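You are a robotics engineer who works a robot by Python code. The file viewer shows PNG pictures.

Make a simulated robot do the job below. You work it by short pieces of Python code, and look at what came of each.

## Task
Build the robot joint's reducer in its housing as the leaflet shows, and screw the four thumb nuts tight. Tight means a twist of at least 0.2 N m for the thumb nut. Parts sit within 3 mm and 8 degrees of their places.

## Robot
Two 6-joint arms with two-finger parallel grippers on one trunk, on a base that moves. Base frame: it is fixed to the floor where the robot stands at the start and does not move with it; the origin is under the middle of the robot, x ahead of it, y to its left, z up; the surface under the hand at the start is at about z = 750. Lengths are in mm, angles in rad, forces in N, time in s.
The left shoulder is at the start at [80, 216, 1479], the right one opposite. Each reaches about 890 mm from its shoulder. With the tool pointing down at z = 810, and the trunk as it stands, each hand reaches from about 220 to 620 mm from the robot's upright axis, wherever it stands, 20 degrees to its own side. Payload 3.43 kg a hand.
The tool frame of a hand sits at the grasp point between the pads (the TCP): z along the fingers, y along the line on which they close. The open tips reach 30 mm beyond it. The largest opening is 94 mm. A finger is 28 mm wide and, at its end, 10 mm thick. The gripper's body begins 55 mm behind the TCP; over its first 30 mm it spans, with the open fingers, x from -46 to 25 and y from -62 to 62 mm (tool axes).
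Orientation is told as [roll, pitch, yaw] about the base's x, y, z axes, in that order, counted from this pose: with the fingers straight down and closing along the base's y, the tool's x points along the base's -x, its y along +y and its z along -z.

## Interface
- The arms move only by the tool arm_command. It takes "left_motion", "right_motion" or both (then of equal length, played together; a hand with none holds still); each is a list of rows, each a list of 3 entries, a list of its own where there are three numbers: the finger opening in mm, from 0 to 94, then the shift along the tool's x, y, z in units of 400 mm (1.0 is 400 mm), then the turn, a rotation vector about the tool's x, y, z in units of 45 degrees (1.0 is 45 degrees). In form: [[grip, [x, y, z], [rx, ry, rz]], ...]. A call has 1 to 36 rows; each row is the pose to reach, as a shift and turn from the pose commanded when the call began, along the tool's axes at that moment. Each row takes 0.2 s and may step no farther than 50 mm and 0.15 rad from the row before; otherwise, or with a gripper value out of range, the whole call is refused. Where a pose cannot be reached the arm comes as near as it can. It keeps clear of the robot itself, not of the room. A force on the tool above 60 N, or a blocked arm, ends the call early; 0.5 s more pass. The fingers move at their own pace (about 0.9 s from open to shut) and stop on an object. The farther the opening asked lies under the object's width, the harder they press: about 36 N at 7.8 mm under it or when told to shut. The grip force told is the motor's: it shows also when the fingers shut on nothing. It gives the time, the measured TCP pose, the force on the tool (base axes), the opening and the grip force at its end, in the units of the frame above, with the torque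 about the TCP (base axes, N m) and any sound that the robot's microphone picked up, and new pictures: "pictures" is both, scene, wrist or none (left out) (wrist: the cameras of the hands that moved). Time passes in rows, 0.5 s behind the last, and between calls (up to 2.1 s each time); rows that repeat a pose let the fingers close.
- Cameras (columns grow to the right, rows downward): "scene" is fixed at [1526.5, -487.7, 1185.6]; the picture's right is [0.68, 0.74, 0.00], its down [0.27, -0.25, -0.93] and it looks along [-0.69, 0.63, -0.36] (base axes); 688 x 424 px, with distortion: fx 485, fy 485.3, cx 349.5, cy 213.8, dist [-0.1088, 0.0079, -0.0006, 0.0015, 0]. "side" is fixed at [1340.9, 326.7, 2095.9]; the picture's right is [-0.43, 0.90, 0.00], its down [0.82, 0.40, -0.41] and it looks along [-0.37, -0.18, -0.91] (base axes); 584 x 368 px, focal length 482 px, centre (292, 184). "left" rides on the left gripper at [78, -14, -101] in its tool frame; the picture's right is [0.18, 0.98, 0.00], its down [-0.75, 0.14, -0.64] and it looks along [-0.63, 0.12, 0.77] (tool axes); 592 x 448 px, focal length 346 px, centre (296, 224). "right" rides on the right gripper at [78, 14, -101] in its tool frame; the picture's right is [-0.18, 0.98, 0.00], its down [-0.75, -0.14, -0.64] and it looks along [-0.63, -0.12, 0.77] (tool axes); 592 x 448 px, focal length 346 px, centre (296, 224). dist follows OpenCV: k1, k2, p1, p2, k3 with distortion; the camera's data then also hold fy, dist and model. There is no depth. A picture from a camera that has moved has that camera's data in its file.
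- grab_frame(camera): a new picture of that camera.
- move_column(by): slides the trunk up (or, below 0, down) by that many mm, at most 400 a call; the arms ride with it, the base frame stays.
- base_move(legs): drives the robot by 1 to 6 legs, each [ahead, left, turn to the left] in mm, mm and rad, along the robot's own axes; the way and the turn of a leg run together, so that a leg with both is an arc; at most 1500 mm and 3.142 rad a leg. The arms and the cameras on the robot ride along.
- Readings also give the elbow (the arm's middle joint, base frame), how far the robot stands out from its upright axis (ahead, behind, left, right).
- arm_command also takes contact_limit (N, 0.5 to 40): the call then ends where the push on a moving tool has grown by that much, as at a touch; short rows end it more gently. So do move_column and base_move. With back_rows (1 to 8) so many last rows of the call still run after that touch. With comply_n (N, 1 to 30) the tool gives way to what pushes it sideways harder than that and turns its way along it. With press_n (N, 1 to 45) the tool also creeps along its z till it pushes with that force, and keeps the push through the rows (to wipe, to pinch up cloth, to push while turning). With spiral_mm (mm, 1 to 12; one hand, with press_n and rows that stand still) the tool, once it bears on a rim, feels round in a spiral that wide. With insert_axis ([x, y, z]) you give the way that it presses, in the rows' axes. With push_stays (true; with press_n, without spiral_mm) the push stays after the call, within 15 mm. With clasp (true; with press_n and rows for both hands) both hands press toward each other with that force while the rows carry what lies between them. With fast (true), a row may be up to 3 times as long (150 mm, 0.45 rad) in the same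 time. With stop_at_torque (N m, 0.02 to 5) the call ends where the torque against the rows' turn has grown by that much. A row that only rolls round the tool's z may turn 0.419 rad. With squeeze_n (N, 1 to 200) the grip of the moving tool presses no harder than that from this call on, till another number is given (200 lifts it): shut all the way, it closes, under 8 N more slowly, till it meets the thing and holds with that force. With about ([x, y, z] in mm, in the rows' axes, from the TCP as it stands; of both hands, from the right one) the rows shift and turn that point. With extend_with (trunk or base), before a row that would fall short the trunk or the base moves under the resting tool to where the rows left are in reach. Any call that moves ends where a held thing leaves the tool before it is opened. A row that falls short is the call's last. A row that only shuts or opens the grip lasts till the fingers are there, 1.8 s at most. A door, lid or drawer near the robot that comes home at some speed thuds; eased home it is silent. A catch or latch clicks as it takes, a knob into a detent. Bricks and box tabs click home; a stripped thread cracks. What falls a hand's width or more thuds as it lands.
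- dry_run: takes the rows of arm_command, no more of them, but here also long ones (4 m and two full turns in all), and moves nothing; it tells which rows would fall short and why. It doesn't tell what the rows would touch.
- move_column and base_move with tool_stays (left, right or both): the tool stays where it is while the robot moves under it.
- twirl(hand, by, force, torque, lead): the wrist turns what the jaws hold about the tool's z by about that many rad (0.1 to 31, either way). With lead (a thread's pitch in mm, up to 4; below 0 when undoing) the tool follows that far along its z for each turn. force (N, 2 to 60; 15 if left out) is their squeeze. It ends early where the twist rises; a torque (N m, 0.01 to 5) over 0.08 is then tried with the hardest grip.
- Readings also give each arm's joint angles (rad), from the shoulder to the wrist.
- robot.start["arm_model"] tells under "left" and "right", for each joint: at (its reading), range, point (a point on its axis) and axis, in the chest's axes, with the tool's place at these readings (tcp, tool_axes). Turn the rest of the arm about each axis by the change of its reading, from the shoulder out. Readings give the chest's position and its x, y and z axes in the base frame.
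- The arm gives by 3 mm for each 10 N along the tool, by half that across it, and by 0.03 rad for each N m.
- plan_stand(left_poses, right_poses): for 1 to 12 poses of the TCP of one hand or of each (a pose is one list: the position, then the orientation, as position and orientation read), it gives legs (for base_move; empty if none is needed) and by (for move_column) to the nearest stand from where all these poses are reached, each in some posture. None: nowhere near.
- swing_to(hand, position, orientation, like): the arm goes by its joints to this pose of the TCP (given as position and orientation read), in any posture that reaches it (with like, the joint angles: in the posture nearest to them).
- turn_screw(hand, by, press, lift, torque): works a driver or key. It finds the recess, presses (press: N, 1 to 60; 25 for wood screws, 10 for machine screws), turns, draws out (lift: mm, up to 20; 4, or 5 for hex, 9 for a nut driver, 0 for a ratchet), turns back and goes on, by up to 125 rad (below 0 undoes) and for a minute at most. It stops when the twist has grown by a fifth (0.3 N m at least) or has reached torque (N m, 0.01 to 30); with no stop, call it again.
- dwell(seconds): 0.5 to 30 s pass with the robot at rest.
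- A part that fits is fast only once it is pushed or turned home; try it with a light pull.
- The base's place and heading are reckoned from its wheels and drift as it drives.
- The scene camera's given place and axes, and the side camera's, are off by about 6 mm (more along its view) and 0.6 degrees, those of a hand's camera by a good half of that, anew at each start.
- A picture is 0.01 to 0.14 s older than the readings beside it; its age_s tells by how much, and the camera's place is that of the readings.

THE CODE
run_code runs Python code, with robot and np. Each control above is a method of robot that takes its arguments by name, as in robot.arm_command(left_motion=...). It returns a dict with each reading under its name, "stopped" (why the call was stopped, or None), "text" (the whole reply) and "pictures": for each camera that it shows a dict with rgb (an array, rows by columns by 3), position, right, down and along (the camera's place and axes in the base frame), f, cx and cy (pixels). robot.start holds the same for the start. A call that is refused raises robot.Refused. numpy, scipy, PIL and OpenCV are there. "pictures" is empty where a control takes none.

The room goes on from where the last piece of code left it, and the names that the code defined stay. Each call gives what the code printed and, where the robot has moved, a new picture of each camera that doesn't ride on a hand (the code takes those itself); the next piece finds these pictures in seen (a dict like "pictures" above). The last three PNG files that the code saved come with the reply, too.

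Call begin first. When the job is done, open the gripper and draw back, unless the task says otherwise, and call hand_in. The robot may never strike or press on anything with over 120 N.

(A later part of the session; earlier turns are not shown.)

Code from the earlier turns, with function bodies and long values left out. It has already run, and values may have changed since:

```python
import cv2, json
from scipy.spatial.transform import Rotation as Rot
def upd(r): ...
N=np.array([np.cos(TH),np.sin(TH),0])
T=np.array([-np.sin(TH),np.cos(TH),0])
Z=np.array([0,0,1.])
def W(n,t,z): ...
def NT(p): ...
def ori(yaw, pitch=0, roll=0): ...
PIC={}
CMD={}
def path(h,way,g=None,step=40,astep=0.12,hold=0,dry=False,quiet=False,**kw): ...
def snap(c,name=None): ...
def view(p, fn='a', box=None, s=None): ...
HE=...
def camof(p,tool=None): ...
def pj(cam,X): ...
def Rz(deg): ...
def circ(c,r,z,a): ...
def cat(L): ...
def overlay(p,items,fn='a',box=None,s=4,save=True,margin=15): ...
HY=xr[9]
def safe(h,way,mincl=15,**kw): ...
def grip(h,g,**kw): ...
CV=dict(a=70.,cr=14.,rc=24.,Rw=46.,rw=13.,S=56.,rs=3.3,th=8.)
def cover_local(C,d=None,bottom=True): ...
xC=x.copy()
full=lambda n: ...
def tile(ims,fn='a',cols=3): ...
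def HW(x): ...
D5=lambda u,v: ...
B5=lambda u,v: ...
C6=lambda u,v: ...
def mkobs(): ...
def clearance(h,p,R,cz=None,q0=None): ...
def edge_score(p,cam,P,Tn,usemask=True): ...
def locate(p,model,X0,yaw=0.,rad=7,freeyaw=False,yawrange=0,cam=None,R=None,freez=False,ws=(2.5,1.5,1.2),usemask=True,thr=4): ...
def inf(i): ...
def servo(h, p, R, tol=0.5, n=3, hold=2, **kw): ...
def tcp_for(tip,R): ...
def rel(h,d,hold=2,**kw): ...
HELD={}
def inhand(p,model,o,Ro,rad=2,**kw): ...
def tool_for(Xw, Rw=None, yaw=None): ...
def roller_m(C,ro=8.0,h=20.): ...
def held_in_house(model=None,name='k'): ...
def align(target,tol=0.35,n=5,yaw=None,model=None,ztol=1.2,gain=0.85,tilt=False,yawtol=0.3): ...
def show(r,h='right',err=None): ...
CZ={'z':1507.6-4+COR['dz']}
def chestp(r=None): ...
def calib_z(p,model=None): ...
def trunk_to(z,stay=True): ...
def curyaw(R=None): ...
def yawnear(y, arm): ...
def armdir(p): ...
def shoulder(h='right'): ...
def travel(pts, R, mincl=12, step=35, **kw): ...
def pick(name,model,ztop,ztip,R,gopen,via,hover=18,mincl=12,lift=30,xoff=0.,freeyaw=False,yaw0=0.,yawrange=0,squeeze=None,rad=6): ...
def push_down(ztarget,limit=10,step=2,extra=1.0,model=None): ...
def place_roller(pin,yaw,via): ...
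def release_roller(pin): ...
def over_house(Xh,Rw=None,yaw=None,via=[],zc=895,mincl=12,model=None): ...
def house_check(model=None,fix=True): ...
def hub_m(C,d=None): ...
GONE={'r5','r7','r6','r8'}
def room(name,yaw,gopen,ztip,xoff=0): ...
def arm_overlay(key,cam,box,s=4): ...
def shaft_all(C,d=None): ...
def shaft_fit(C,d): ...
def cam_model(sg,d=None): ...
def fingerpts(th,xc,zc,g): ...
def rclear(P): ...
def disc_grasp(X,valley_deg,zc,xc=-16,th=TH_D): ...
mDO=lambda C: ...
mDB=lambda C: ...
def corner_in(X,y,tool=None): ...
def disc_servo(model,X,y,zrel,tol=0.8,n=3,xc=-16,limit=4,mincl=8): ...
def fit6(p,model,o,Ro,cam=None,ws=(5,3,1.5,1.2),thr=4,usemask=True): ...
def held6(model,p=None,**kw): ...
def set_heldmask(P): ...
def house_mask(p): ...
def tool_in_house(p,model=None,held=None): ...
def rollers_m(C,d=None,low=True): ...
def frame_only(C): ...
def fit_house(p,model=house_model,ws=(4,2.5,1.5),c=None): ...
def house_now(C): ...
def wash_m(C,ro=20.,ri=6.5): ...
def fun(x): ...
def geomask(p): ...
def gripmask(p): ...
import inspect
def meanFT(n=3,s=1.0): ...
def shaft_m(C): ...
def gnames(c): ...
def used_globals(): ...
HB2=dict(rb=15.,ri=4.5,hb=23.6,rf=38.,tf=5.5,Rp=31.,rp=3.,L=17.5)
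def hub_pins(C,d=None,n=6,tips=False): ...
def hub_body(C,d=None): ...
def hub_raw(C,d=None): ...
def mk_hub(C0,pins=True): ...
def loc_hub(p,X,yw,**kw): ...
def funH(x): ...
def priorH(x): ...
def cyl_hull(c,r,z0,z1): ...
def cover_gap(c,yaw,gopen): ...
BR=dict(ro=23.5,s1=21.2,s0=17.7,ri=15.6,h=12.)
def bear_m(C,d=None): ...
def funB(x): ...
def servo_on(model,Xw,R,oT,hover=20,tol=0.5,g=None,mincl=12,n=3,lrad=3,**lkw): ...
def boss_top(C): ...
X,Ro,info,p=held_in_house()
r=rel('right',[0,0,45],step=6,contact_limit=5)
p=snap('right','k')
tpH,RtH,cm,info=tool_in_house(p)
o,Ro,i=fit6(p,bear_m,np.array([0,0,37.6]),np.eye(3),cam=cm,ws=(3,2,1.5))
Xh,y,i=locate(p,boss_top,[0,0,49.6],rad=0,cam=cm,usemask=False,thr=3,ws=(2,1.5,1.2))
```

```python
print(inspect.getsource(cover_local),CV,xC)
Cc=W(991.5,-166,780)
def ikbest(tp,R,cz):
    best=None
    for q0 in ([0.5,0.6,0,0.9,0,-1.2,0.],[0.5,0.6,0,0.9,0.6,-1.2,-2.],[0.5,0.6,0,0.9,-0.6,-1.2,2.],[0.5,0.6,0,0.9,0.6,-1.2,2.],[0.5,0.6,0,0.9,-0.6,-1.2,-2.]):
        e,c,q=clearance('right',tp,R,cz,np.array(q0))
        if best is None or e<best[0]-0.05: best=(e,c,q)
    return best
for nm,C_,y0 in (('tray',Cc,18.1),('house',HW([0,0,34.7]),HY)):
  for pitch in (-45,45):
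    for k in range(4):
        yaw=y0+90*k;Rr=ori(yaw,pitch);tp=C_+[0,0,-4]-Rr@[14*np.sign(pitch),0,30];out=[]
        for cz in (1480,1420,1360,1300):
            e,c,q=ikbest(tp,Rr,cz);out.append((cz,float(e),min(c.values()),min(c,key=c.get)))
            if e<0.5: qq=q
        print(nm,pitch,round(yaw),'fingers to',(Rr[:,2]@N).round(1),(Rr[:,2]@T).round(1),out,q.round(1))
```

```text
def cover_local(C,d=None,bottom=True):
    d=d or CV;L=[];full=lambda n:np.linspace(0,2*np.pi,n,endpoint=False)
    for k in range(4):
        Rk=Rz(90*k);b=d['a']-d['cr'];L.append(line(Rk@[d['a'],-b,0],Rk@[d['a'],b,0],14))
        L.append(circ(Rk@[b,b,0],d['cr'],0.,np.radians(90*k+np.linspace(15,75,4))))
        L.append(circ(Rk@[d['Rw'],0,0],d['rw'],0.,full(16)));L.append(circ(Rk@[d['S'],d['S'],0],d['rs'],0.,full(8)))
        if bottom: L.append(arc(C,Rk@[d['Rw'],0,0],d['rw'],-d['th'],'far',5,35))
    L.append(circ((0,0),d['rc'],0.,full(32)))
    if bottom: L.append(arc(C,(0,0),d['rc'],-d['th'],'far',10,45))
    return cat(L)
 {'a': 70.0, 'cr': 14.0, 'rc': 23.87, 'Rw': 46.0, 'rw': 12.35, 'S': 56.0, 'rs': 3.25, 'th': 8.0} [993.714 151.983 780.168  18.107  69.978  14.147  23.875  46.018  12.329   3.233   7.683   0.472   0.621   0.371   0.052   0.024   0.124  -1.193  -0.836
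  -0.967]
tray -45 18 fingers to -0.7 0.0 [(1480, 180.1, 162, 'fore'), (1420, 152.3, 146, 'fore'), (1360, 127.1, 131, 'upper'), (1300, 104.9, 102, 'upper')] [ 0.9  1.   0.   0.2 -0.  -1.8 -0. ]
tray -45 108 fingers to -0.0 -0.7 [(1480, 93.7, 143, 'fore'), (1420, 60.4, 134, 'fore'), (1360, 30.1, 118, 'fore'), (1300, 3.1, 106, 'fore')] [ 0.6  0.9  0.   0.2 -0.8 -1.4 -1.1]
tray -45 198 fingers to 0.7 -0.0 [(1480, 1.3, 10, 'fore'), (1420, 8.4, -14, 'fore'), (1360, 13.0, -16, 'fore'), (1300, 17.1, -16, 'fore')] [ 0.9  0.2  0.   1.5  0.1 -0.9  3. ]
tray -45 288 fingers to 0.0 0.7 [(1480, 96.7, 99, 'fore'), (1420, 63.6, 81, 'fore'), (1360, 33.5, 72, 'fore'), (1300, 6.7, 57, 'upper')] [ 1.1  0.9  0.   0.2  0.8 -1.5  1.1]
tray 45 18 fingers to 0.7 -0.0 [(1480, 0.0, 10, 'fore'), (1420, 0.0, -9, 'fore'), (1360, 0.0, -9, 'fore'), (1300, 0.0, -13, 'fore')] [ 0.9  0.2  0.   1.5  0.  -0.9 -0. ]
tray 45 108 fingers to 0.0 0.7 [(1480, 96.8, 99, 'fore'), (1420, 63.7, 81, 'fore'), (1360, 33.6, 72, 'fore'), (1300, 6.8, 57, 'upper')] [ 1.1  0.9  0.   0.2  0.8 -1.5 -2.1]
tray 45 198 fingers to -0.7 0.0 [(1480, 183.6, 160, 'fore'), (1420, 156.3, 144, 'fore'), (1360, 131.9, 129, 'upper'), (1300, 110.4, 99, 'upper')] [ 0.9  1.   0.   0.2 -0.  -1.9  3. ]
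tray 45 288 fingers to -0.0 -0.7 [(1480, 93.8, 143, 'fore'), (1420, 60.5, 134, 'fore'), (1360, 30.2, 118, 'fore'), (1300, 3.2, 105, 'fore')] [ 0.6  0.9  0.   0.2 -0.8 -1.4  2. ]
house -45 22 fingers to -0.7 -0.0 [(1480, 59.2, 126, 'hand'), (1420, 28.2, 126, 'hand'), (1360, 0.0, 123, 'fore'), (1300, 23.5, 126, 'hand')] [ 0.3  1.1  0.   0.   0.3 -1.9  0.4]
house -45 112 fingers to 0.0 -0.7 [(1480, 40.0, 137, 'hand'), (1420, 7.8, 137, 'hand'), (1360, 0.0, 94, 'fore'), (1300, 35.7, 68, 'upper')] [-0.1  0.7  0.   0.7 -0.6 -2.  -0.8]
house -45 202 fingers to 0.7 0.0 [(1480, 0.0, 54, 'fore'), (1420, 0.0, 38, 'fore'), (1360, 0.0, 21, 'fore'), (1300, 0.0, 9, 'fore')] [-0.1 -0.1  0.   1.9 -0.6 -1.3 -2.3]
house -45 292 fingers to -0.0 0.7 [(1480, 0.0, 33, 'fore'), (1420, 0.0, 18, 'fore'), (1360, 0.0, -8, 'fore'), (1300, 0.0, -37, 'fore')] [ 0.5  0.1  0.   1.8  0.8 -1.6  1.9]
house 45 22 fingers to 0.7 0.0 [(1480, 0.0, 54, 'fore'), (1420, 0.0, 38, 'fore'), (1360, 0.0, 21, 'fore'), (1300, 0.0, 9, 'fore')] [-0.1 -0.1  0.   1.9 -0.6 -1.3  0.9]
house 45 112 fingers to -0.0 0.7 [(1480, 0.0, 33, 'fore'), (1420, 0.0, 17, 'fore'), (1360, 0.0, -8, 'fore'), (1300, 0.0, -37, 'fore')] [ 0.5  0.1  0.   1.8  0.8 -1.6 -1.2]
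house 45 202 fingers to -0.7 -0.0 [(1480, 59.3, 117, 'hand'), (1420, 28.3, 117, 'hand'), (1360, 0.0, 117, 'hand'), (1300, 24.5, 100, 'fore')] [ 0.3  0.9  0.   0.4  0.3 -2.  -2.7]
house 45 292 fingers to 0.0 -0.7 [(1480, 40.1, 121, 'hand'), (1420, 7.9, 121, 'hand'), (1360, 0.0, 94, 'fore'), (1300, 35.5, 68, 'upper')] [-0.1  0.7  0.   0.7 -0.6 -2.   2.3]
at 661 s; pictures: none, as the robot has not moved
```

```python
Rc=ori(108.1,-40);CORN=np.array([-14,0,30.])
for dz in (-4,30,80,120):
    tp=Cc+[0,0,dz]-Rc@CORN
    print(dz,[(cz,)+tuple(map(lambda a:a if not hasattr(a,'round') else a.round(1),ikbest(tp,Rc,cz)[:1]))+(min(ikbest(tp,Rc,cz)[1].values()),ikbest(tp,Rc,cz)[2][3].round(2)) for cz in (1400,1350,1320,1300,1280)])
for yaw in (HY+90,HY+180):
  Rr=ori(yaw,-40)
  for dz in (-4,30,70):
    tp=HW([0,0,34.7+dz])-Rr@CORN
    print(round(yaw),dz,[(cz,float(b[0]),min(b[1].values()),b[2][[3,5]].round(2).tolist()) for cz in (1480,1440,1400,1360) for b in [ikbest(tp,Rr,cz)]])
print(CZ, NT(CMD['left'][0]))
```

```text
-4 [(1400, np.float64(41.1), 132, np.float64(0.22)), (1350, np.float64(16.9), 122, np.float64(0.22)), (1320, np.float64(3.5), 114, np.float64(0.22)), (1300, np.float64(0.0), 75, np.float64(0.48)), (1280, np.float64(0.0), 55, np.float64(0.65))]
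30 [(1400, np.float64(24.4), 148, np.float64(0.22)), (1350, np.float64(1.7), 137, np.float64(0.22)), (1320, np.float64(0.0), 76, np.float64(0.61)), (1300, np.float64(0.0), 59, np.float64(0.73)), (1280, np.float64(0.0), 49, np.float64(0.82))]
80 [(1400, np.float64(1.7), 173, np.float64(0.22)), (1350, np.float64(0.0), 87, np.float64(0.73)), (1320, np.float64(0.0), 64, np.float64(0.86)), (1300, np.float64(0.0), 54, np.float64(0.93)), (1280, np.float64(0.0), 46, np.float64(1.0))]
120 [(1400, np.float64(0.0), 128, np.float64(0.67)), (1350, np.float64(0.0), 80, np.float64(0.9)), (1320, np.float64(0.0), 63, np.float64(1.0)), (1300, np.float64(0.0), 55, np.float64(1.05)), (1280, np.float64(0.0), 50, np.float64(1.09))]
112 -4 [(1480, 25.6, 135, [0.22, -1.46]), (1440, 3.9, 135, [0.22, -1.54]), (1400, 0.0, 111, [0.7, -1.82]), (1360, 0.0, 78, [0.93, -1.98])]
112 30 [(1480, 7.1, 120, [0.22, -1.53]), (1440, 0.0, 120, [0.66, -1.8]), (1400, 0.0, 110, [0.91, -1.96]), (1360, 19.1, 86, [0.96, -2.01])]
112 70 [(1480, 0.0, 104, [0.66, -1.8]), (1440, 0.0, 104, [0.91, -1.96]), (1400, 19.1, 104, [0.96, -2.01]), (1360, 48.4, 102, [0.93, -2.01])]
202 -4 [(1480, 0.0, 59, [1.32, -0.92]), (1440, 0.0, 47, [1.49, -1.03]), (1400, 0.0, 34, [1.64, -1.14]), (1360, 0.0, 20, [1.77, -1.24])]
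202 30 [(1480, 0.0, 50, [1.47, -1.01]), (1440, 0.0, 50, [1.62, -1.12]), (1400, 0.0, 50, [1.75, -1.23]), (1360, 0.0, 33, [1.87, -1.34])]
202 70 [(1480, 0.0, 63, [1.62, -1.12]), (1440, 0.0, 63, [1.75, -1.23]), (1400, 0.0, 63, [1.87, -1.34]), (1360, 0.0, 44, [1.97, -1.45])]
{'z': np.float64(1481.785836039036)} [ 356.256  470.88  1181.411]
at 661 s; pictures: none, as the robot has not moved
```

```python
r=travel([W(860,100,915)],ori(40),g=60,mincl=15)
trunk_to(1395)
tp=Cc+[0,0,120]-Rc@CORN
r=travel([W(920,0,925),tp],Rc,g=78,mincl=15);show(r)
trunk_to(1335,stay=False)
trunk_to(1290)
p=snap('right','c0');view(p,'a')
```

```text
trunk 1396.2 1397.4 None [862.2 101.1 913.8]
right NT [ 992.3 -157.6  930.7] rpy [  0.3  40.1 108.3] F(H) [ 0.3  0.2 -0.2] Tq [-0.01, 0.03, -0.04] w 77.9 g 0.0 {}
trunk 1335.0 1334.9 None [ 993.3 -157.3  872.1]
trunk 1291.2 1292.4 None [ 993.3 -157.2  872.5]
at 670 s; pictures: scene, side, a.png
```

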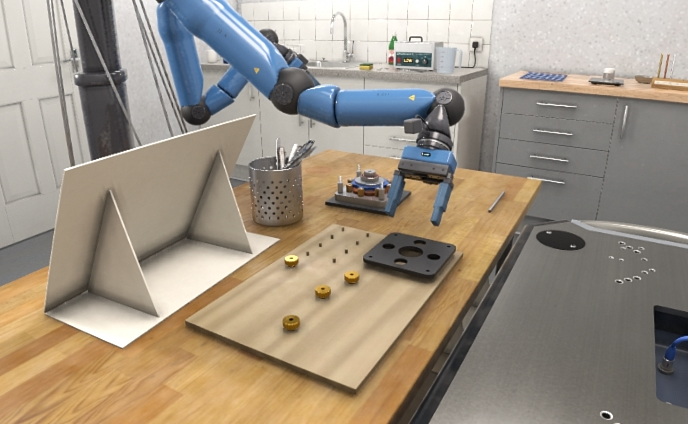

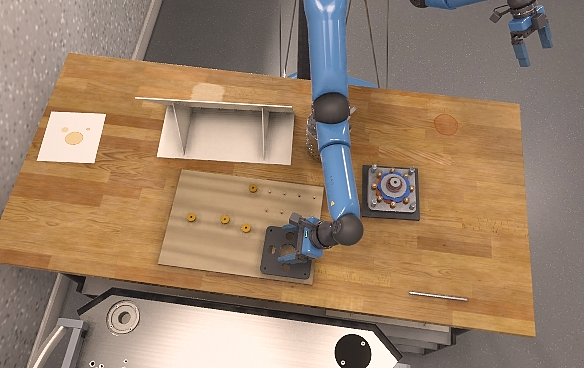

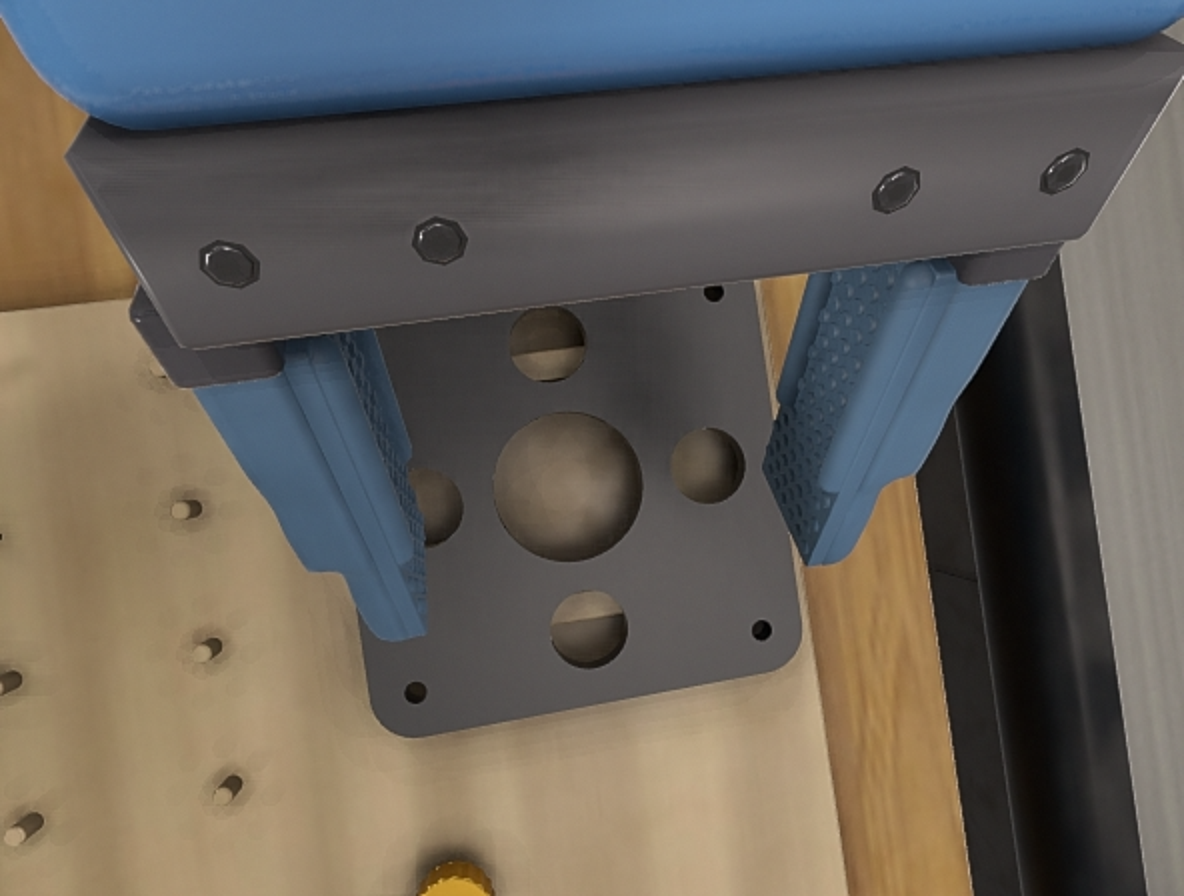

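```python
mC=lambda C:cover_local(C,bottom=False)
Xc,yc,i=locate(p,mC,Cc,18.1,rad=4,freeyaw=True,freez=True);print(NT(Xc).round(2),round(yc,2),inf(i))
Rc=ori(yc+90,-40)
r=safe('right',[(Xc+[0,0,10]-Rc@CORN,Rc)],step=8,hold=2,g=56,contact_limit=4)
p=snap('right','c1');Xc,yc,i=locate(p,mC,Xc,yc,rad=2,freeyaw=True,freez=True);print(NT(Xc).round(2),round(yc,2),inf(i))
def corner_in_cover(p,Xc,yc):
    o,Ro,i=fit6(p,mC,Xc,Rz(yc),cam=camof(p),ws=(3,2,1.5,1.2));tp,Rt=p['fk']
    return Ro.T@(tp+Rt@(CORN+[0,-0.25,0])-o),np.degrees(Rot.from_matrix(Ro.T@Rt@ori(90,-40).T).as_rotvec()),i,(Rt.T@(o-tp),Rt.T@Ro)
c_,a_,i,_=corner_in_cover(p,Xc,yc);print(c_.round(2),a_.round(2),inf(i))
r=rel('right',[0,0,-13],step=1,hold=1,contact_limit=2);print(r['stopped'])
p=snap('right','c2');c_,a_,i,_=corner_in_cover(p,Xc,yc);print(c_.round(2),a_.round(2),inf(i),i['sd'].round(2))
overlay(p,i['items'],'a',s=2,box=(0,0,592,448))
```

```text
[ 991.36 -165.84  780.85] 18.11 {'n': 132, 'N': 200, 'med': 0.15, 'inl': 0.98}
right NT [ 990.1 -157.8  821.3] rpy [  0.3  40.  108.2] F(H) [-0.3 -0.3 -0.3] Tq [0.0, 0.02, 0.01] w 56.0 g 0.1 {}
[ 991.09 -166.61  780.39] 18.03 {'n': 107, 'N': 200, 'med': 0.2, 'inl': 0.96}
[-1.    0.29  8.8 ] [-0.09 -0.07  0.06] {'n': 108, 'N': 200, 'med': 0.19, 'inl': 0.99}
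right NT [ 989.8 -158.   810.4] rpy [  0.2  40.  108.1] F(H) [0.4 0.8 0.8] Tq [0.01, -0.03, -0.02] w 55.8 g 0.5 {'stopped': 'stopped in row 13 (right han'}
stopped in row 13 (right hand): the force on the tool changed by as much as was asked; the commanded pose now lies on the row's line, as far along as the tool got
[-0.83  0.14 -1.01] [-0.04 -0.1  -0.03] {'n': 104, 'N': 200, 'med': 0.19, 'inl': 1.0} [0.07 0.07 0.2  0.18 0.11 0.06]
at 675 s; pictures: scene, side, a.png
```

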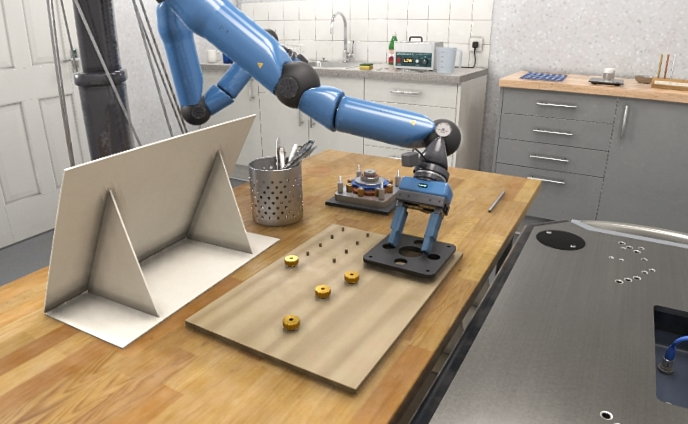

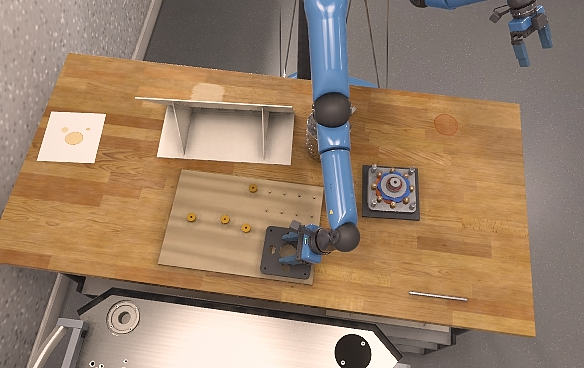

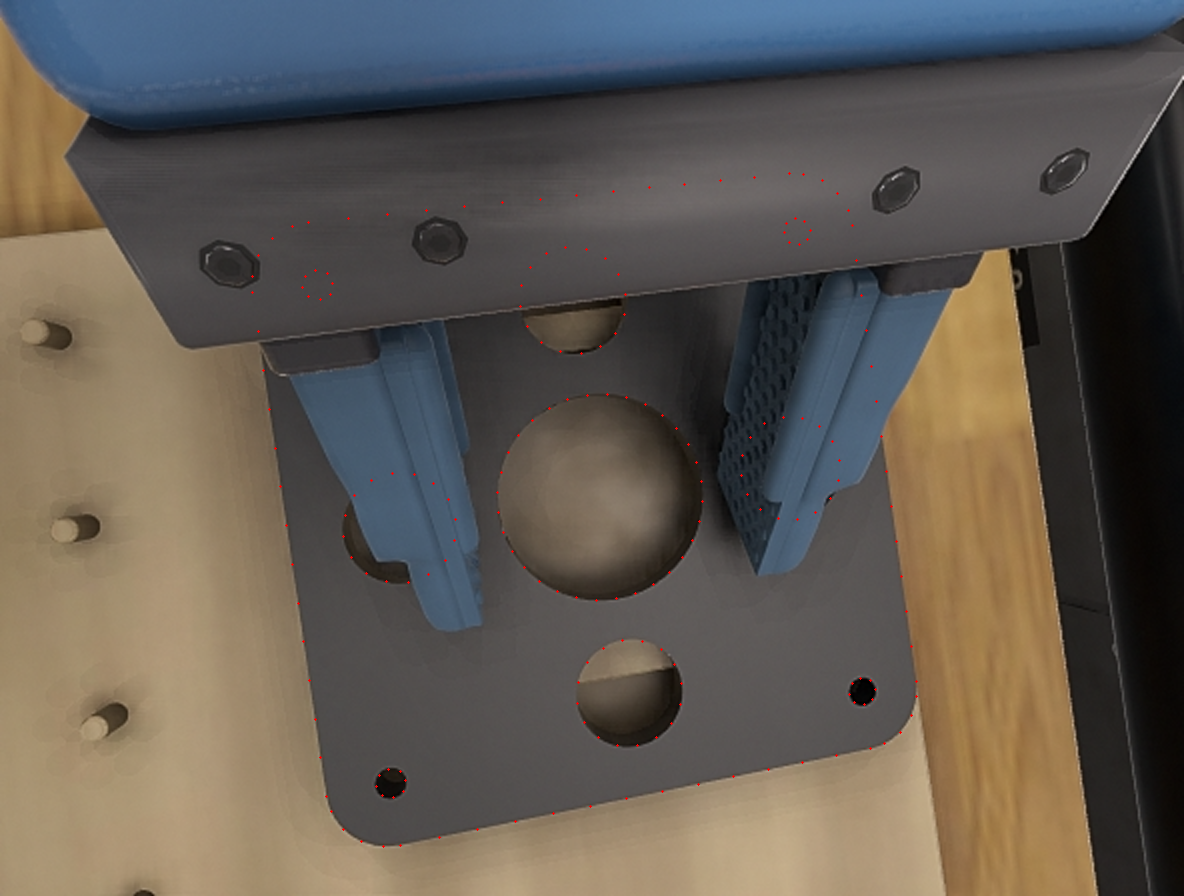

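```python
r=rel('right',Rz(yc)@[0.8,0.6,4],step=2,quiet=True)
r=grip('right',79)
for tz in (2.0,-5.0,-5.0,-5.0,-5.0):
    p=snap('right','c3');c_,a_,i,hh=corner_in_cover(p,Xc,yc);e=np.array([0,0.8,tz])-c_;print(c_.round(2),a_.round(2),inf(i))
    if tz<0 and abs(e[0])<0.5 and abs(e[1])<0.5 and abs(e[2])<0.45: break
    r=rel('right',Rz(yc)@(e*(0.7 if np.linalg.norm(e)<1.5 else 1)),step=1.2,contact_limit=2.5,quiet=True);assert not r['stopped']
p=snap('right','c3');c_,a_,i,hh=corner_in_cover(p,Xc,yc);print(c_.round(2),a_.round(2),inf(i))
view(p,'a',(130,130,480,400),3)
```

```text
[0.34 0.89 2.15] [-0.07 -0.03 -0.  ] {'n': 113, 'N': 200, 'med': 0.2, 'inl': 0.97}
[0.31 0.85 2.04] [-0.14 -0.04  0.  ] {'n': 113, 'N': 200, 'med': 0.2, 'inl': 0.97}
[-0.25 -0.24 -4.59] [-0.06  0.02  0.03] {'n': 114, 'N': 200, 'med': 0.2, 'inl': 0.96}
[-0.03 -0.14 -5.02] [-0.19  0.    0.03] {'n': 113, 'N': 200, 'med': 0.17, 'inl': 0.97}
[ 0.54  1.43 -5.19] [-0.12  0.01  0.02] {'n': 115, 'N': 200, 'med': 0.17, 'inl': 1.0}
[ 0.48  1.32 -5.46] [-0.26  0.01  0.01] {'n': 114, 'N': 200, 'med': 0.16, 'inl': 1.0}
at 683 s; pictures: scene, side, a.png
```

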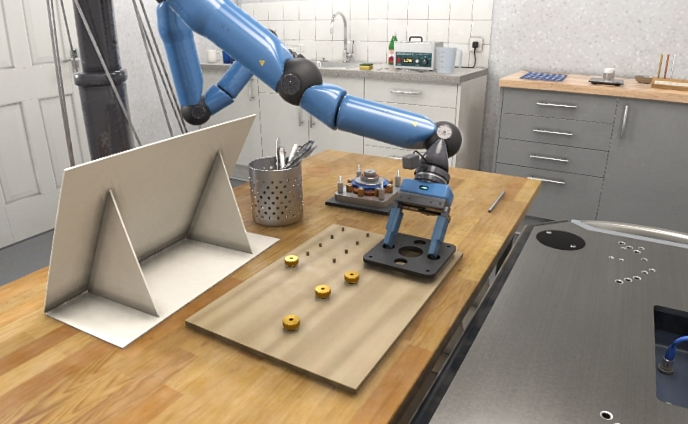

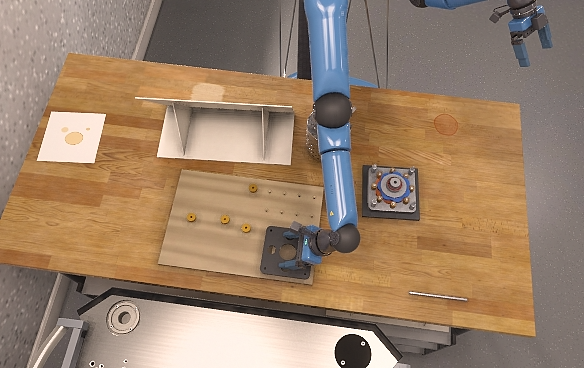

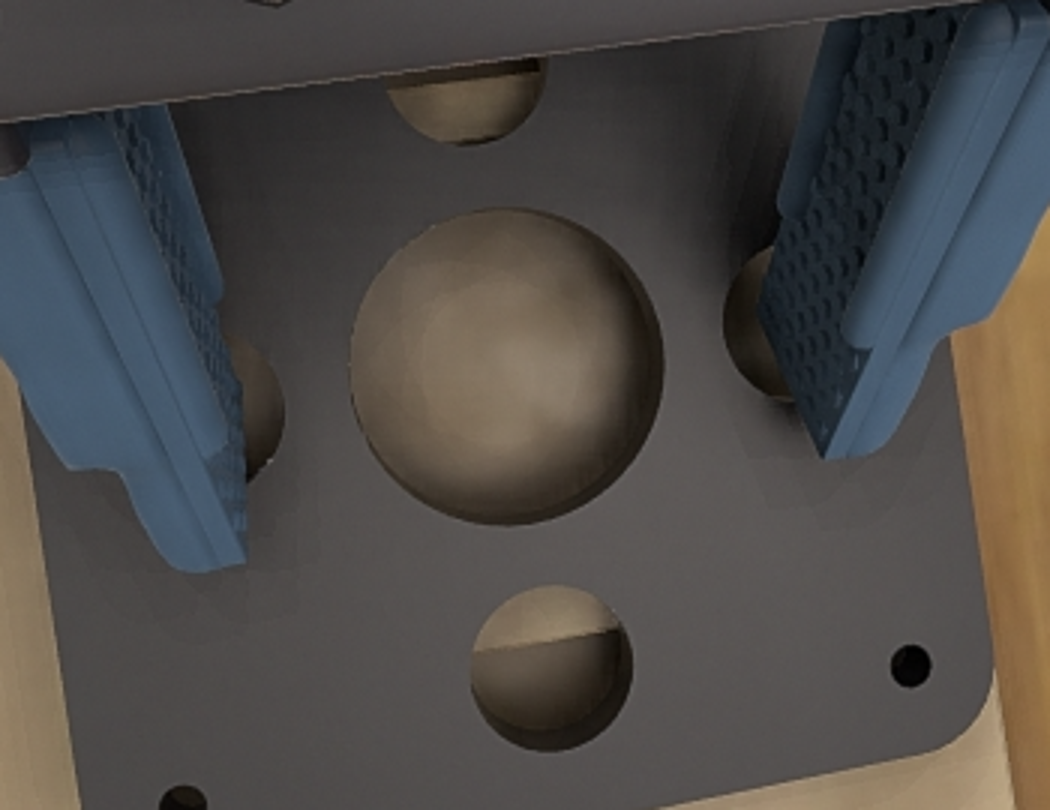

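```python
r=grip('right',0);show(r)
p=snap('right','c4');c_,a_,i,hh=corner_in_cover(p,Xc,yc);print('gripped',c_.round(2),a_.round(2),inf(i))
HELD.update(o=hh[0],R=hh[1])
def cov_state(p=None,tag=''):
    p=p or snap('right','k');o,Ro,i=fit6(p,mC,HELD['o'],HELD['R'],ws=(4,2,1.5,1.2))
    print(tag,'corner',(Ro.T@(CORN+[0,-.25,0]-o)).round(2),'rot',np.degrees(Rot.from_matrix(Ro.T@ori(90,-40).T).as_rotvec()).round(2),'w',p['r']['right_width'],'t',p['r']['time'],inf(i))
    if i['inl']>0.8 and i['n']>60: HELD.update(o=o,R=Ro)
    return i
r=rel('right',[0,0,5],step=1);print(r['stopped']);cov_state(tag='lifted')
for k in range(3):
    r=robot.dwell(seconds=5);upd(r);print(r['right_contact_force']);cov_state()
view(PIC['k'],'a',(130,130,480,400),3)
```

```text
right NT [ 991.2 -155.7  808.9] rpy [  0.1  40.1 108.2] F(H) [0.6 0.  1.8] Tq [0.01, 0.0, 0.0] w 66.2 g 36.4 {}
gripped [ 0.14 -0.27 -3.64] [-0.21 -0.17 -0.26] {'n': 102, 'N': 200, 'med': 0.18, 'inl': 0.98}
right NT [ 990.4 -157.   812.2] rpy [  0.   40.1 108.1] F(H) [ 0.  -0.3 -1.4] Tq [0.0, -0.02, -0.01] w 66.2 g 35.7 {}
None
lifted corner [ 0.13 -0.25 -3.64] rot [-0.07 -0.2  -0.27] w 66.2 t 685.2 {'n': 104, 'N': 200, 'med': 0.19, 'inl': 1.0}
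[0.8, -0.2, -1.6]
 corner [ 0.12 -0.27 -3.62] rot [-0.04 -0.21 -0.26] w 66.2 t 690.2 {'n': 105, 'N': 200, 'med': 0.18, 'inl': 1.0}
[0.0, -0.2, -1.0]
 corner [ 0.12 -0.28 -3.62] rot [-0.03 -0.22 -0.27] w 66.2 t 695.2 {'n': 104, 'N': 200, 'med': 0.18, 'inl': 1.0}
[0.8, -0.9, -1.5]
 corner [ 0.12 -0.28 -3.64] rot [-0.05 -0.22 -0.26] w 66.2 t 700.2 {'n': 105, 'N': 200, 'med': 0.16, 'inl': 1.0}
at 700 s; pictures: scene, side, a.png
```

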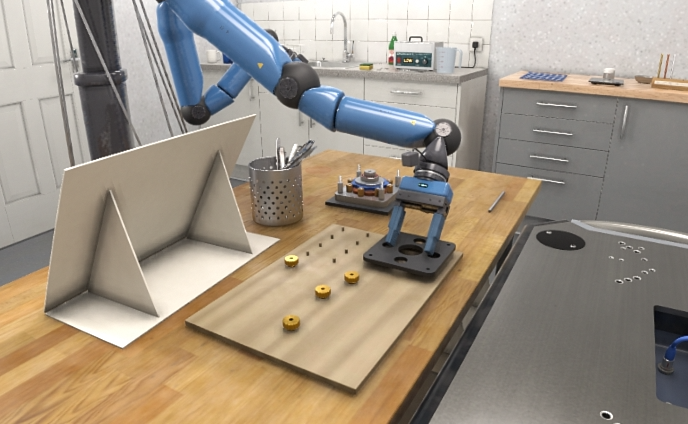

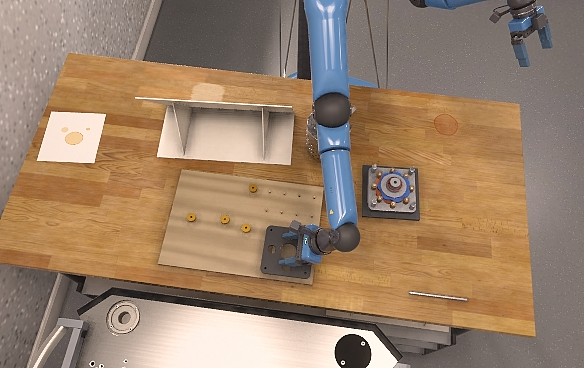

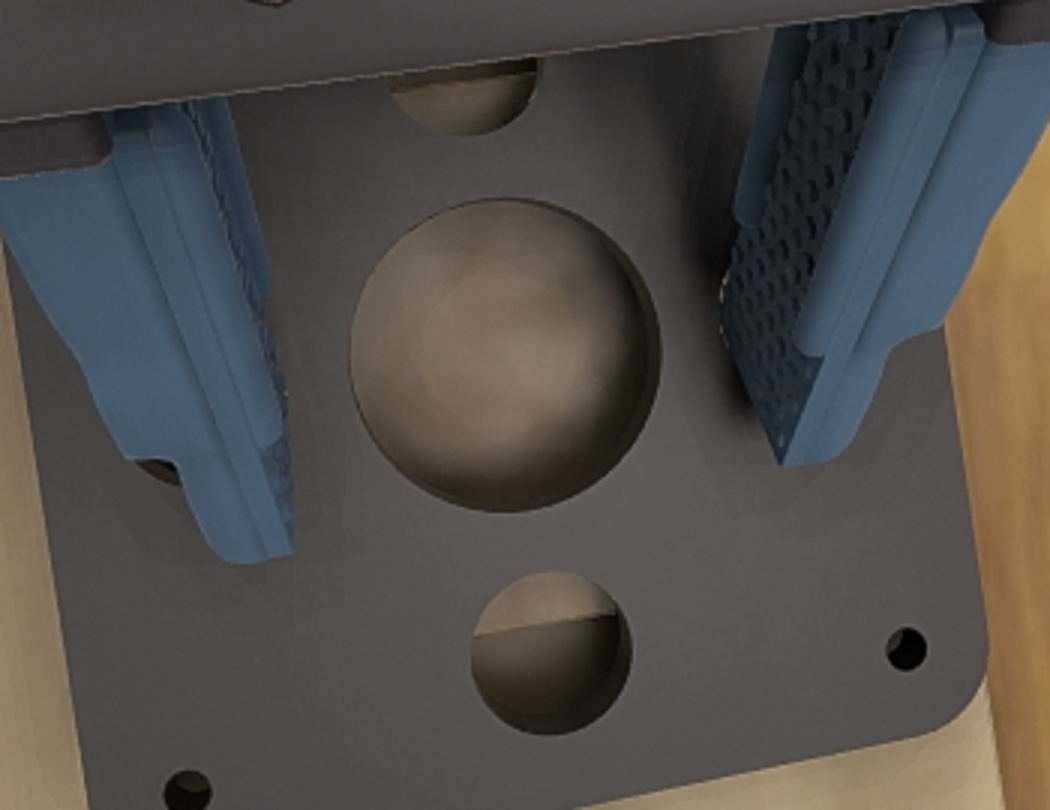

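```python
p0=CMD['right'][0].copy()
way=[(p0+d,None) for d in ([0,0,6],[0,0,1],[0,0,6],T*8+[0,0,3],-T*8+[0,0,3],T*8+[0,0,3],N*8+[0,0,3],-N*8+[0,0,3],[0,0,3])]
r=path('right',way,step=20,hold=2);print(r['stopped'])
cov_state(tag='after test')
GONE.add('cover')
# plan of the carry
Rc2=ori(HY+180,-40)
def cov_pose(Xw,yawtool):
    Rt=ori(yawtool,-40);return Xw-Rt@HELD['o'],Rt
for Xw,yw_,cz in [(W(991,-166,815),108,1291),(W(960,-60,815),120,1291),(W(960,-60,860),120,1336),(W(940,0,860),140,1336),(W(930,60,860),170,1336),(W(930,60,860),170,1400),(W(920,110,860),202,1400),(W(920,110,860),202,1440),(HW([0,0,75]),202,1440)]:
    tp,Rt=cov_pose(Xw,yw_);e,c,q=ikbest(tp,Rt,cz);print(NT(Xw).round(),yw_,cz,e,c,q.round(2))
```

```text
right NT [ 990.5 -154.9  816.1] rpy [  0.   40.  108.1] F(H) [-0.1 -0.4 -1.6] Tq [0.01, 0.02, -0.02] w 66.2 g 35.5 {}
None
after test corner [ 0.12 -0.28 -3.66] rot [-0.08 -0.21 -0.29] w 66.2 t 702.7 {'n': 103, 'N': 200, 'med': 0.15, 'inl': 0.99}
[ 991. -166.  815.] 108 1291 0.0 {'upper': 53, 'fore': 60, 'wrist': 253, 'hand': 242, 'cam': 272} [ 0.62  0.75  0.    0.78 -0.68 -1.68 -1.37]
[960. -60. 815.] 120 1291 0.0 {'upper': 33, 'fore': 26, 'wrist': 218, 'hand': 203, 'cam': 229} [ 0.42  0.64  0.    0.98 -0.69 -1.75 -1.43]
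[960. -60. 860.] 120 1336 0.0 {'upper': 78, 'fore': 68, 'wrist': 223, 'hand': 205, 'cam': 242} [ 0.42  0.64  0.    0.98 -0.69 -1.75 -1.43]
[940.   0. 860.] 140 1336 0.0 {'upper': 47, 'fore': 39, 'wrist': 197, 'hand': 175, 'cam': 228} [ 0.3   0.5   0.    1.21 -0.7  -1.68 -1.67]
[930.  60. 860.] 170 1336 0.0 {'upper': 22, 'fore': 17, 'wrist': 173, 'hand': 150, 'cam': 233} [ 0.22  0.36  0.    1.43 -0.62 -1.47 -2.06]
[930.  60. 860.] 170 1400 0.0 {'upper': 85, 'fore': 60, 'wrist': 173, 'hand': 150, 'cam': 233} [ 0.22  0.36  0.    1.24 -0.64 -1.31 -1.94]
[920. 110. 860.] 202 1400 0.0 {'upper': 75, 'fore': 50, 'wrist': 149, 'hand': 149, 'cam': 247} [ 0.23  0.25  0.    1.4  -0.39 -1.06 -2.5 ]
[920. 110. 860.] 202 1440 0.0 {'upper': 114, 'fore': 75, 'wrist': 149, 'hand': 149, 'cam': 247} [ 0.23  0.26  0.    1.25 -0.43 -0.94 -2.44]
[761. 116. 856.] 202 1440 0.0 {'upper': 151, 'fore': 70, 'wrist': 78, 'hand': 50, 'cam': 140} [-0.06 -0.06  0.    1.64 -0.56 -1.14 -2.18]
at 703 s; pictures: scene, side
```

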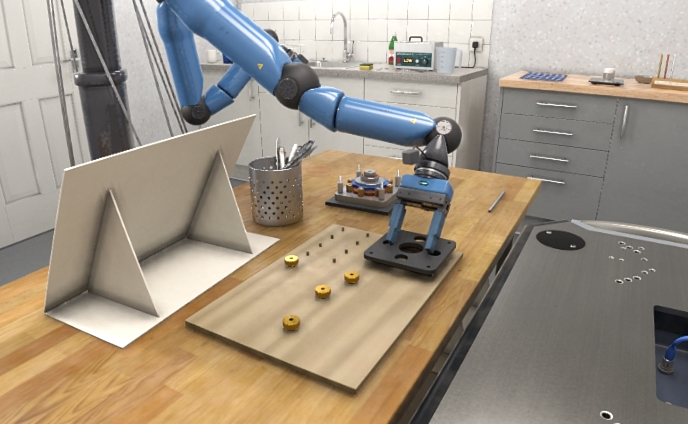

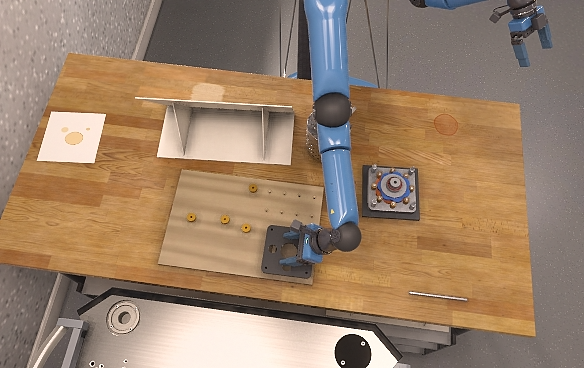

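```python
def carry(Xw,yw_,step=12,**kw):
    r=safe('right',[cov_pose(Xw,yw_)],step=step,astep=0.05,hold=2,quiet=True,**kw);assert not r['stopped'],r['stopped'];return r
carry(W(991,-166,815),108.1,step=6)
carry(W(965,-70,815),120);cov_state(tag='1')
trunk_to(CZ['z']+45,stay=False);cov_state(tag='2')
carry(W(945,0,858),140);cov_state(tag='3')
trunk_to(1395);cov_state(tag='4')
carry(W(930,60,858),170)
carry(W(920,110,858),HY+180);cov_state(tag='5')
trunk_to(1450);cov_state(tag='6')
view(PIC['k'],'a')
```

```text
1 corner [ 0.15 -0.24 -3.6 ] rot [-0.11 -0.18 -0.29] w 66.2 t 706.4 {'n': 106, 'N': 200, 'med': 0.18, 'inl': 0.97}
trunk 1335.2 1334.2 None [965.4 -60.9 888. ]
2 corner [ 0.15 -0.24 -3.59] rot [-0.1  -0.19 -0.29] w 66.2 t 707.6 {'n': 106, 'N': 200, 'med': 0.19, 'inl': 0.95}
3 corner [ 0.16 -0.23 -3.52] rot [-0.07 -0.2  -0.29] w 66.2 t 709.7 {'n': 105, 'N': 200, 'med': 0.18, 'inl': 0.92}
trunk 1393.8 1392.6 None [940.1   7.4 886.7]
4 corner [ 0.18 -0.21 -3.5 ] rot [-0.02 -0.17 -0.28] w 66.2 t 711.2 {'n': 106, 'N': 200, 'med': 0.19, 'inl': 0.97}
5 corner [ 0.18 -0.28 -3.54] rot [-0.11 -0.15 -0.29] w 66.2 t 716.8 {'n': 105, 'N': 200, 'med': 0.21, 'inl': 0.98}
trunk 1450.8 1451.7 None [911.7 109.9 885.7]
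6 corner [ 0.17 -0.27 -3.54] rot [-0.08 -0.18 -0.3 ] w 66.2 t 718.4 {'n': 106, 'N': 200, 'med': 0.19, 'inl': 0.98}
at 718 s; pictures: scene, side, a.png
```

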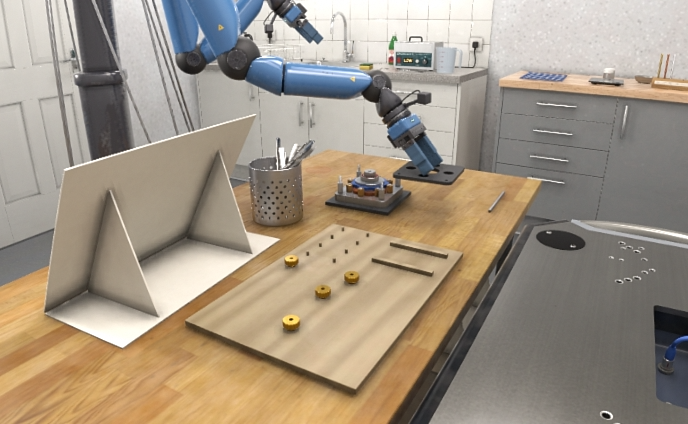

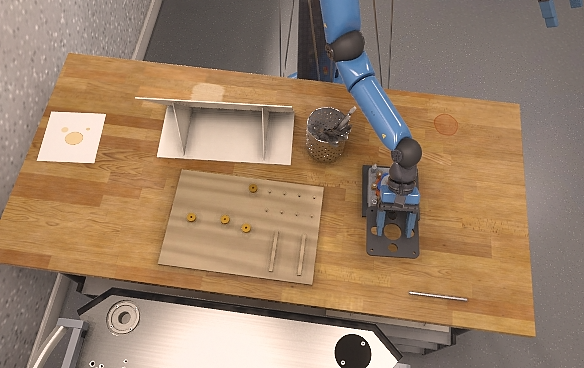

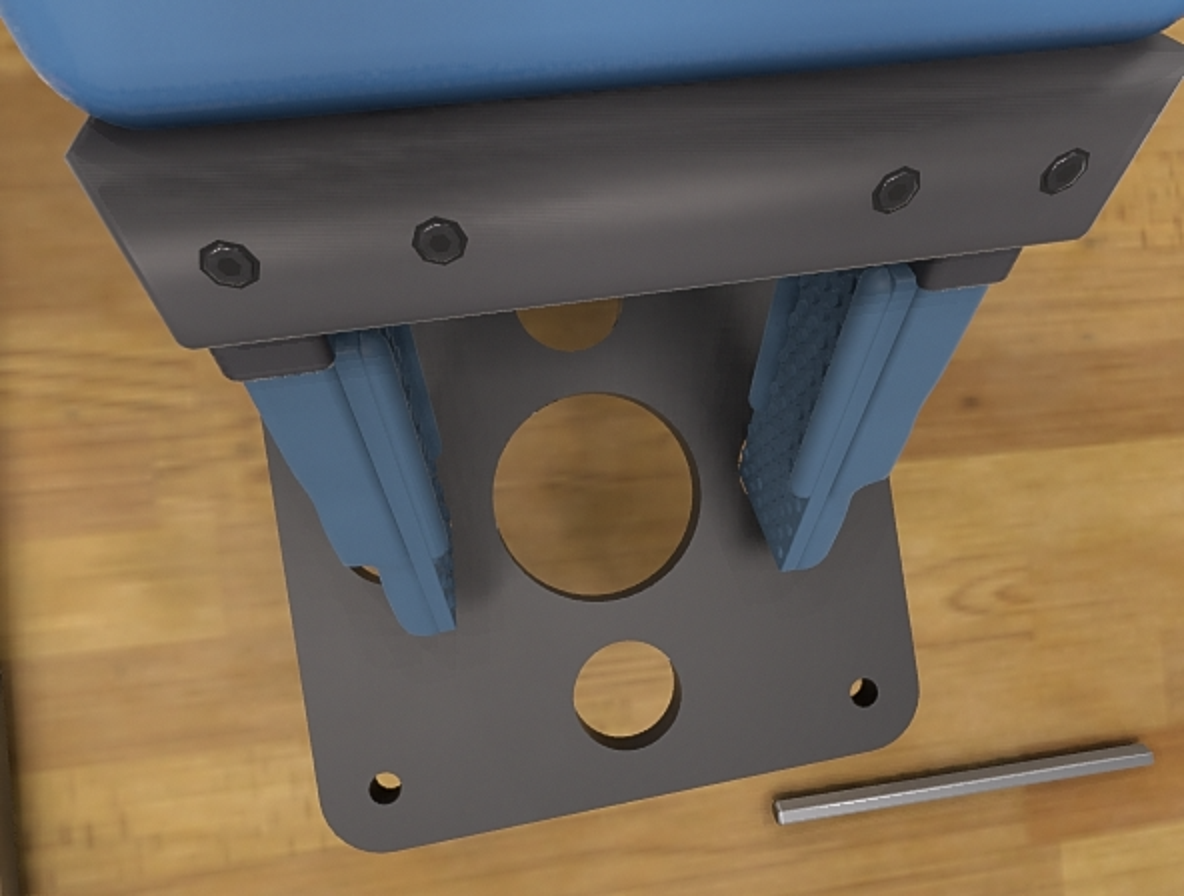

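```python
outl=np.vstack([np.vstack([circ(Rz(90*k)@[56,56,0],14,z,np.radians(90*k+np.linspace(0,90,6)))[0] for k in range(4)]) for z in (0.,-8.)])
q=pj(HE['right'],outl@HELD['R'].T+HELD['o']);set_heldmask([outl[cv2.convexHull(q.astype(np.float32),returnPoints=False)[:,0]]])
carry(HW([100,120,76]),HY+180);carry(HW([-25,120,76]),HY+180)
cov_state()
def house_top(C):
    return cat([house_now(C),boss_top_H(C)])
def boss_top_H(C):
    P,Tn=cat([circ((0,0),HB2['ri'],49.6,full(12)),circ((0,0),BR['s1'],37.4,full(20)),circ((0,0),BR['s0'],37.4,full(16))]);return P,Tn
p=snap('right','k');tpH,RtH,cm,info=tool_in_house(p,house_now);print(inf(info),'d',(Rz(-HY)@(HW(tpH)-p['fk'][0])).round(2),np.degrees(Rot.from_matrix(Rz(HY)@RtH@p['fk'][1].T).as_rotvec()).round(2))
overlay(p,[(cm,*house_top(cm[0]))],'a',s=2,box=(0,0,592,448))
```

```text
corner [ 0.19 -0.21 -3.55] rot [-0.16 -0.14 -0.3 ] w 66.2 t 724.6 {'n': 104, 'N': 200, 'med': 0.19, 'inl': 0.94}
{'n': 131, 'N': 428, 'med': 0.26, 'inl': 0.89} d [-1.63 -0.52 -1.47] [ 0.27 -0.36  0.31]
at 725 s; pictures: scene, side, a.png
```

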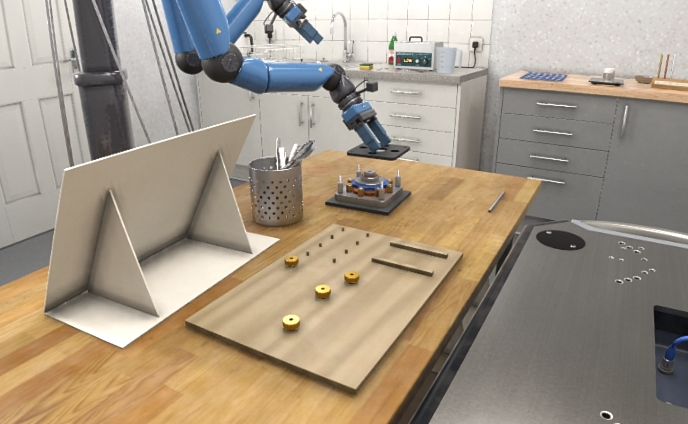

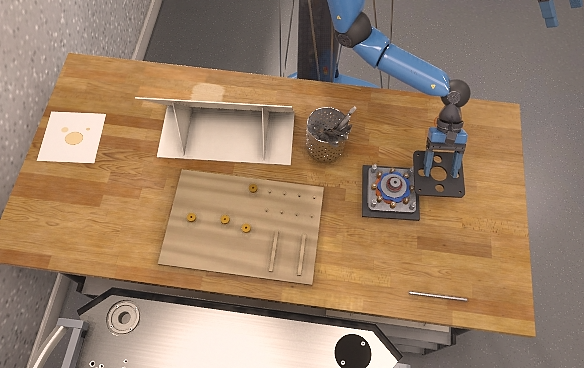

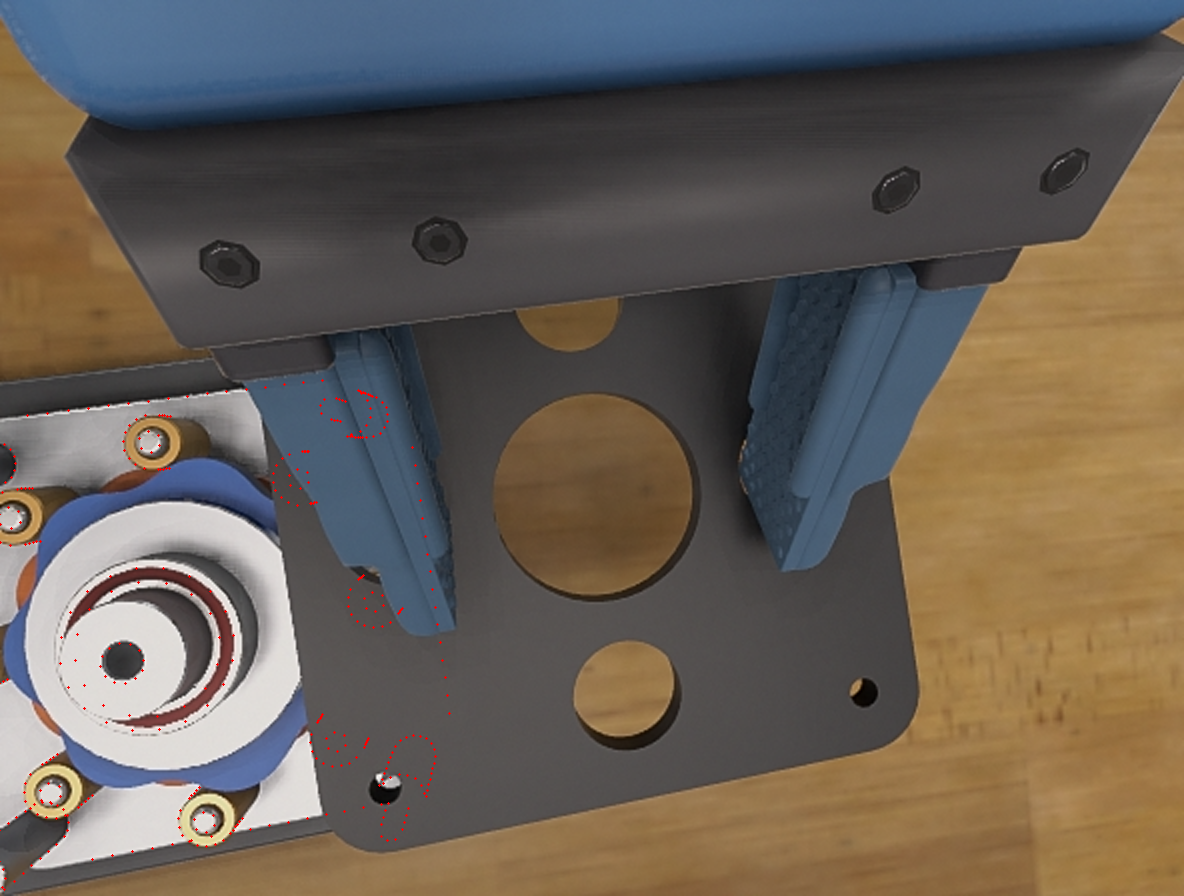

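```python
FIX=[]
def fix():
    p=snap('right','k');tpH,RtH,cm,info=tool_in_house(p,house_now)
    d=Rz(-HY)@(HW(tpH)-p['fk'][0]);a=np.degrees(Rot.from_matrix(RtH@p['fk'][1].T@Rz(HY)).as_rotvec());FIX.append((d,a,info));print(inf(info),'d',d.round(2),'a',a.round(2),info['sd'].round(2))
    return overlay(p,[(cm,*house_top(cm[0]))],s=1,box=(0,0,592,448),save=False)
ims=[fix()]
for Xh in ([-10,85,74],[-55,60,72],[-70,0,72],[-45,-30,72]):
    try: carry(HW(Xh),HY+180,mincl=15);ims.append(fix())
    except RuntimeError as e: print(Xh,e)
carry(HW([0,0,72]),HY+180);cov_state();ims.append(PIC['k']['rgb'][::-1,::-1].copy())
tile(ims,'a',3)
```

```text
{'n': 131, 'N': 428, 'med': 0.23, 'inl': 0.89} d [-1.57 -0.51 -1.43] a [ 0.12 -0.41  0.3 ] [0.07 0.14 0.22 0.32 0.29 0.16]
{'n': 168, 'N': 428, 'med': 0.26, 'inl': 0.86} d [ 0.01 -0.15 -0.87] a [-0.01 -0.03  0.08] [0.08 0.11 0.22 0.18 0.21 0.14]
{'n': 188, 'N': 428, 'med': 0.24, 'inl': 0.87} d [-0.01 -0.29 -0.84] a [ 0.12 -0.46  0.11] [0.07 0.08 0.18 0.22 0.28 0.13]
{'n': 94, 'N': 428, 'med': 0.24, 'inl': 0.88} d [ 0.89 -0.27 -0.13] a [ 0.17 -0.06  0.03] [0.19 0.11 0.34 0.39 0.28 0.2 ]
{'n': 69, 'N': 428, 'med': 0.23, 'inl': 0.88} d [ 0.28 -0.61 -0.13] a [-0.05 -0.04  0.05] [0.18 0.15 0.36 0.28 0.26 0.21]
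 corner [ 0.13 -0.26 -3.56] rot [-0.1  -0.22 -0.26] w 66.2 t 732.2 {'n': 104, 'N': 200, 'med': 0.18, 'inl': 0.96}
at 732 s; pictures: scene, side, a.png
```

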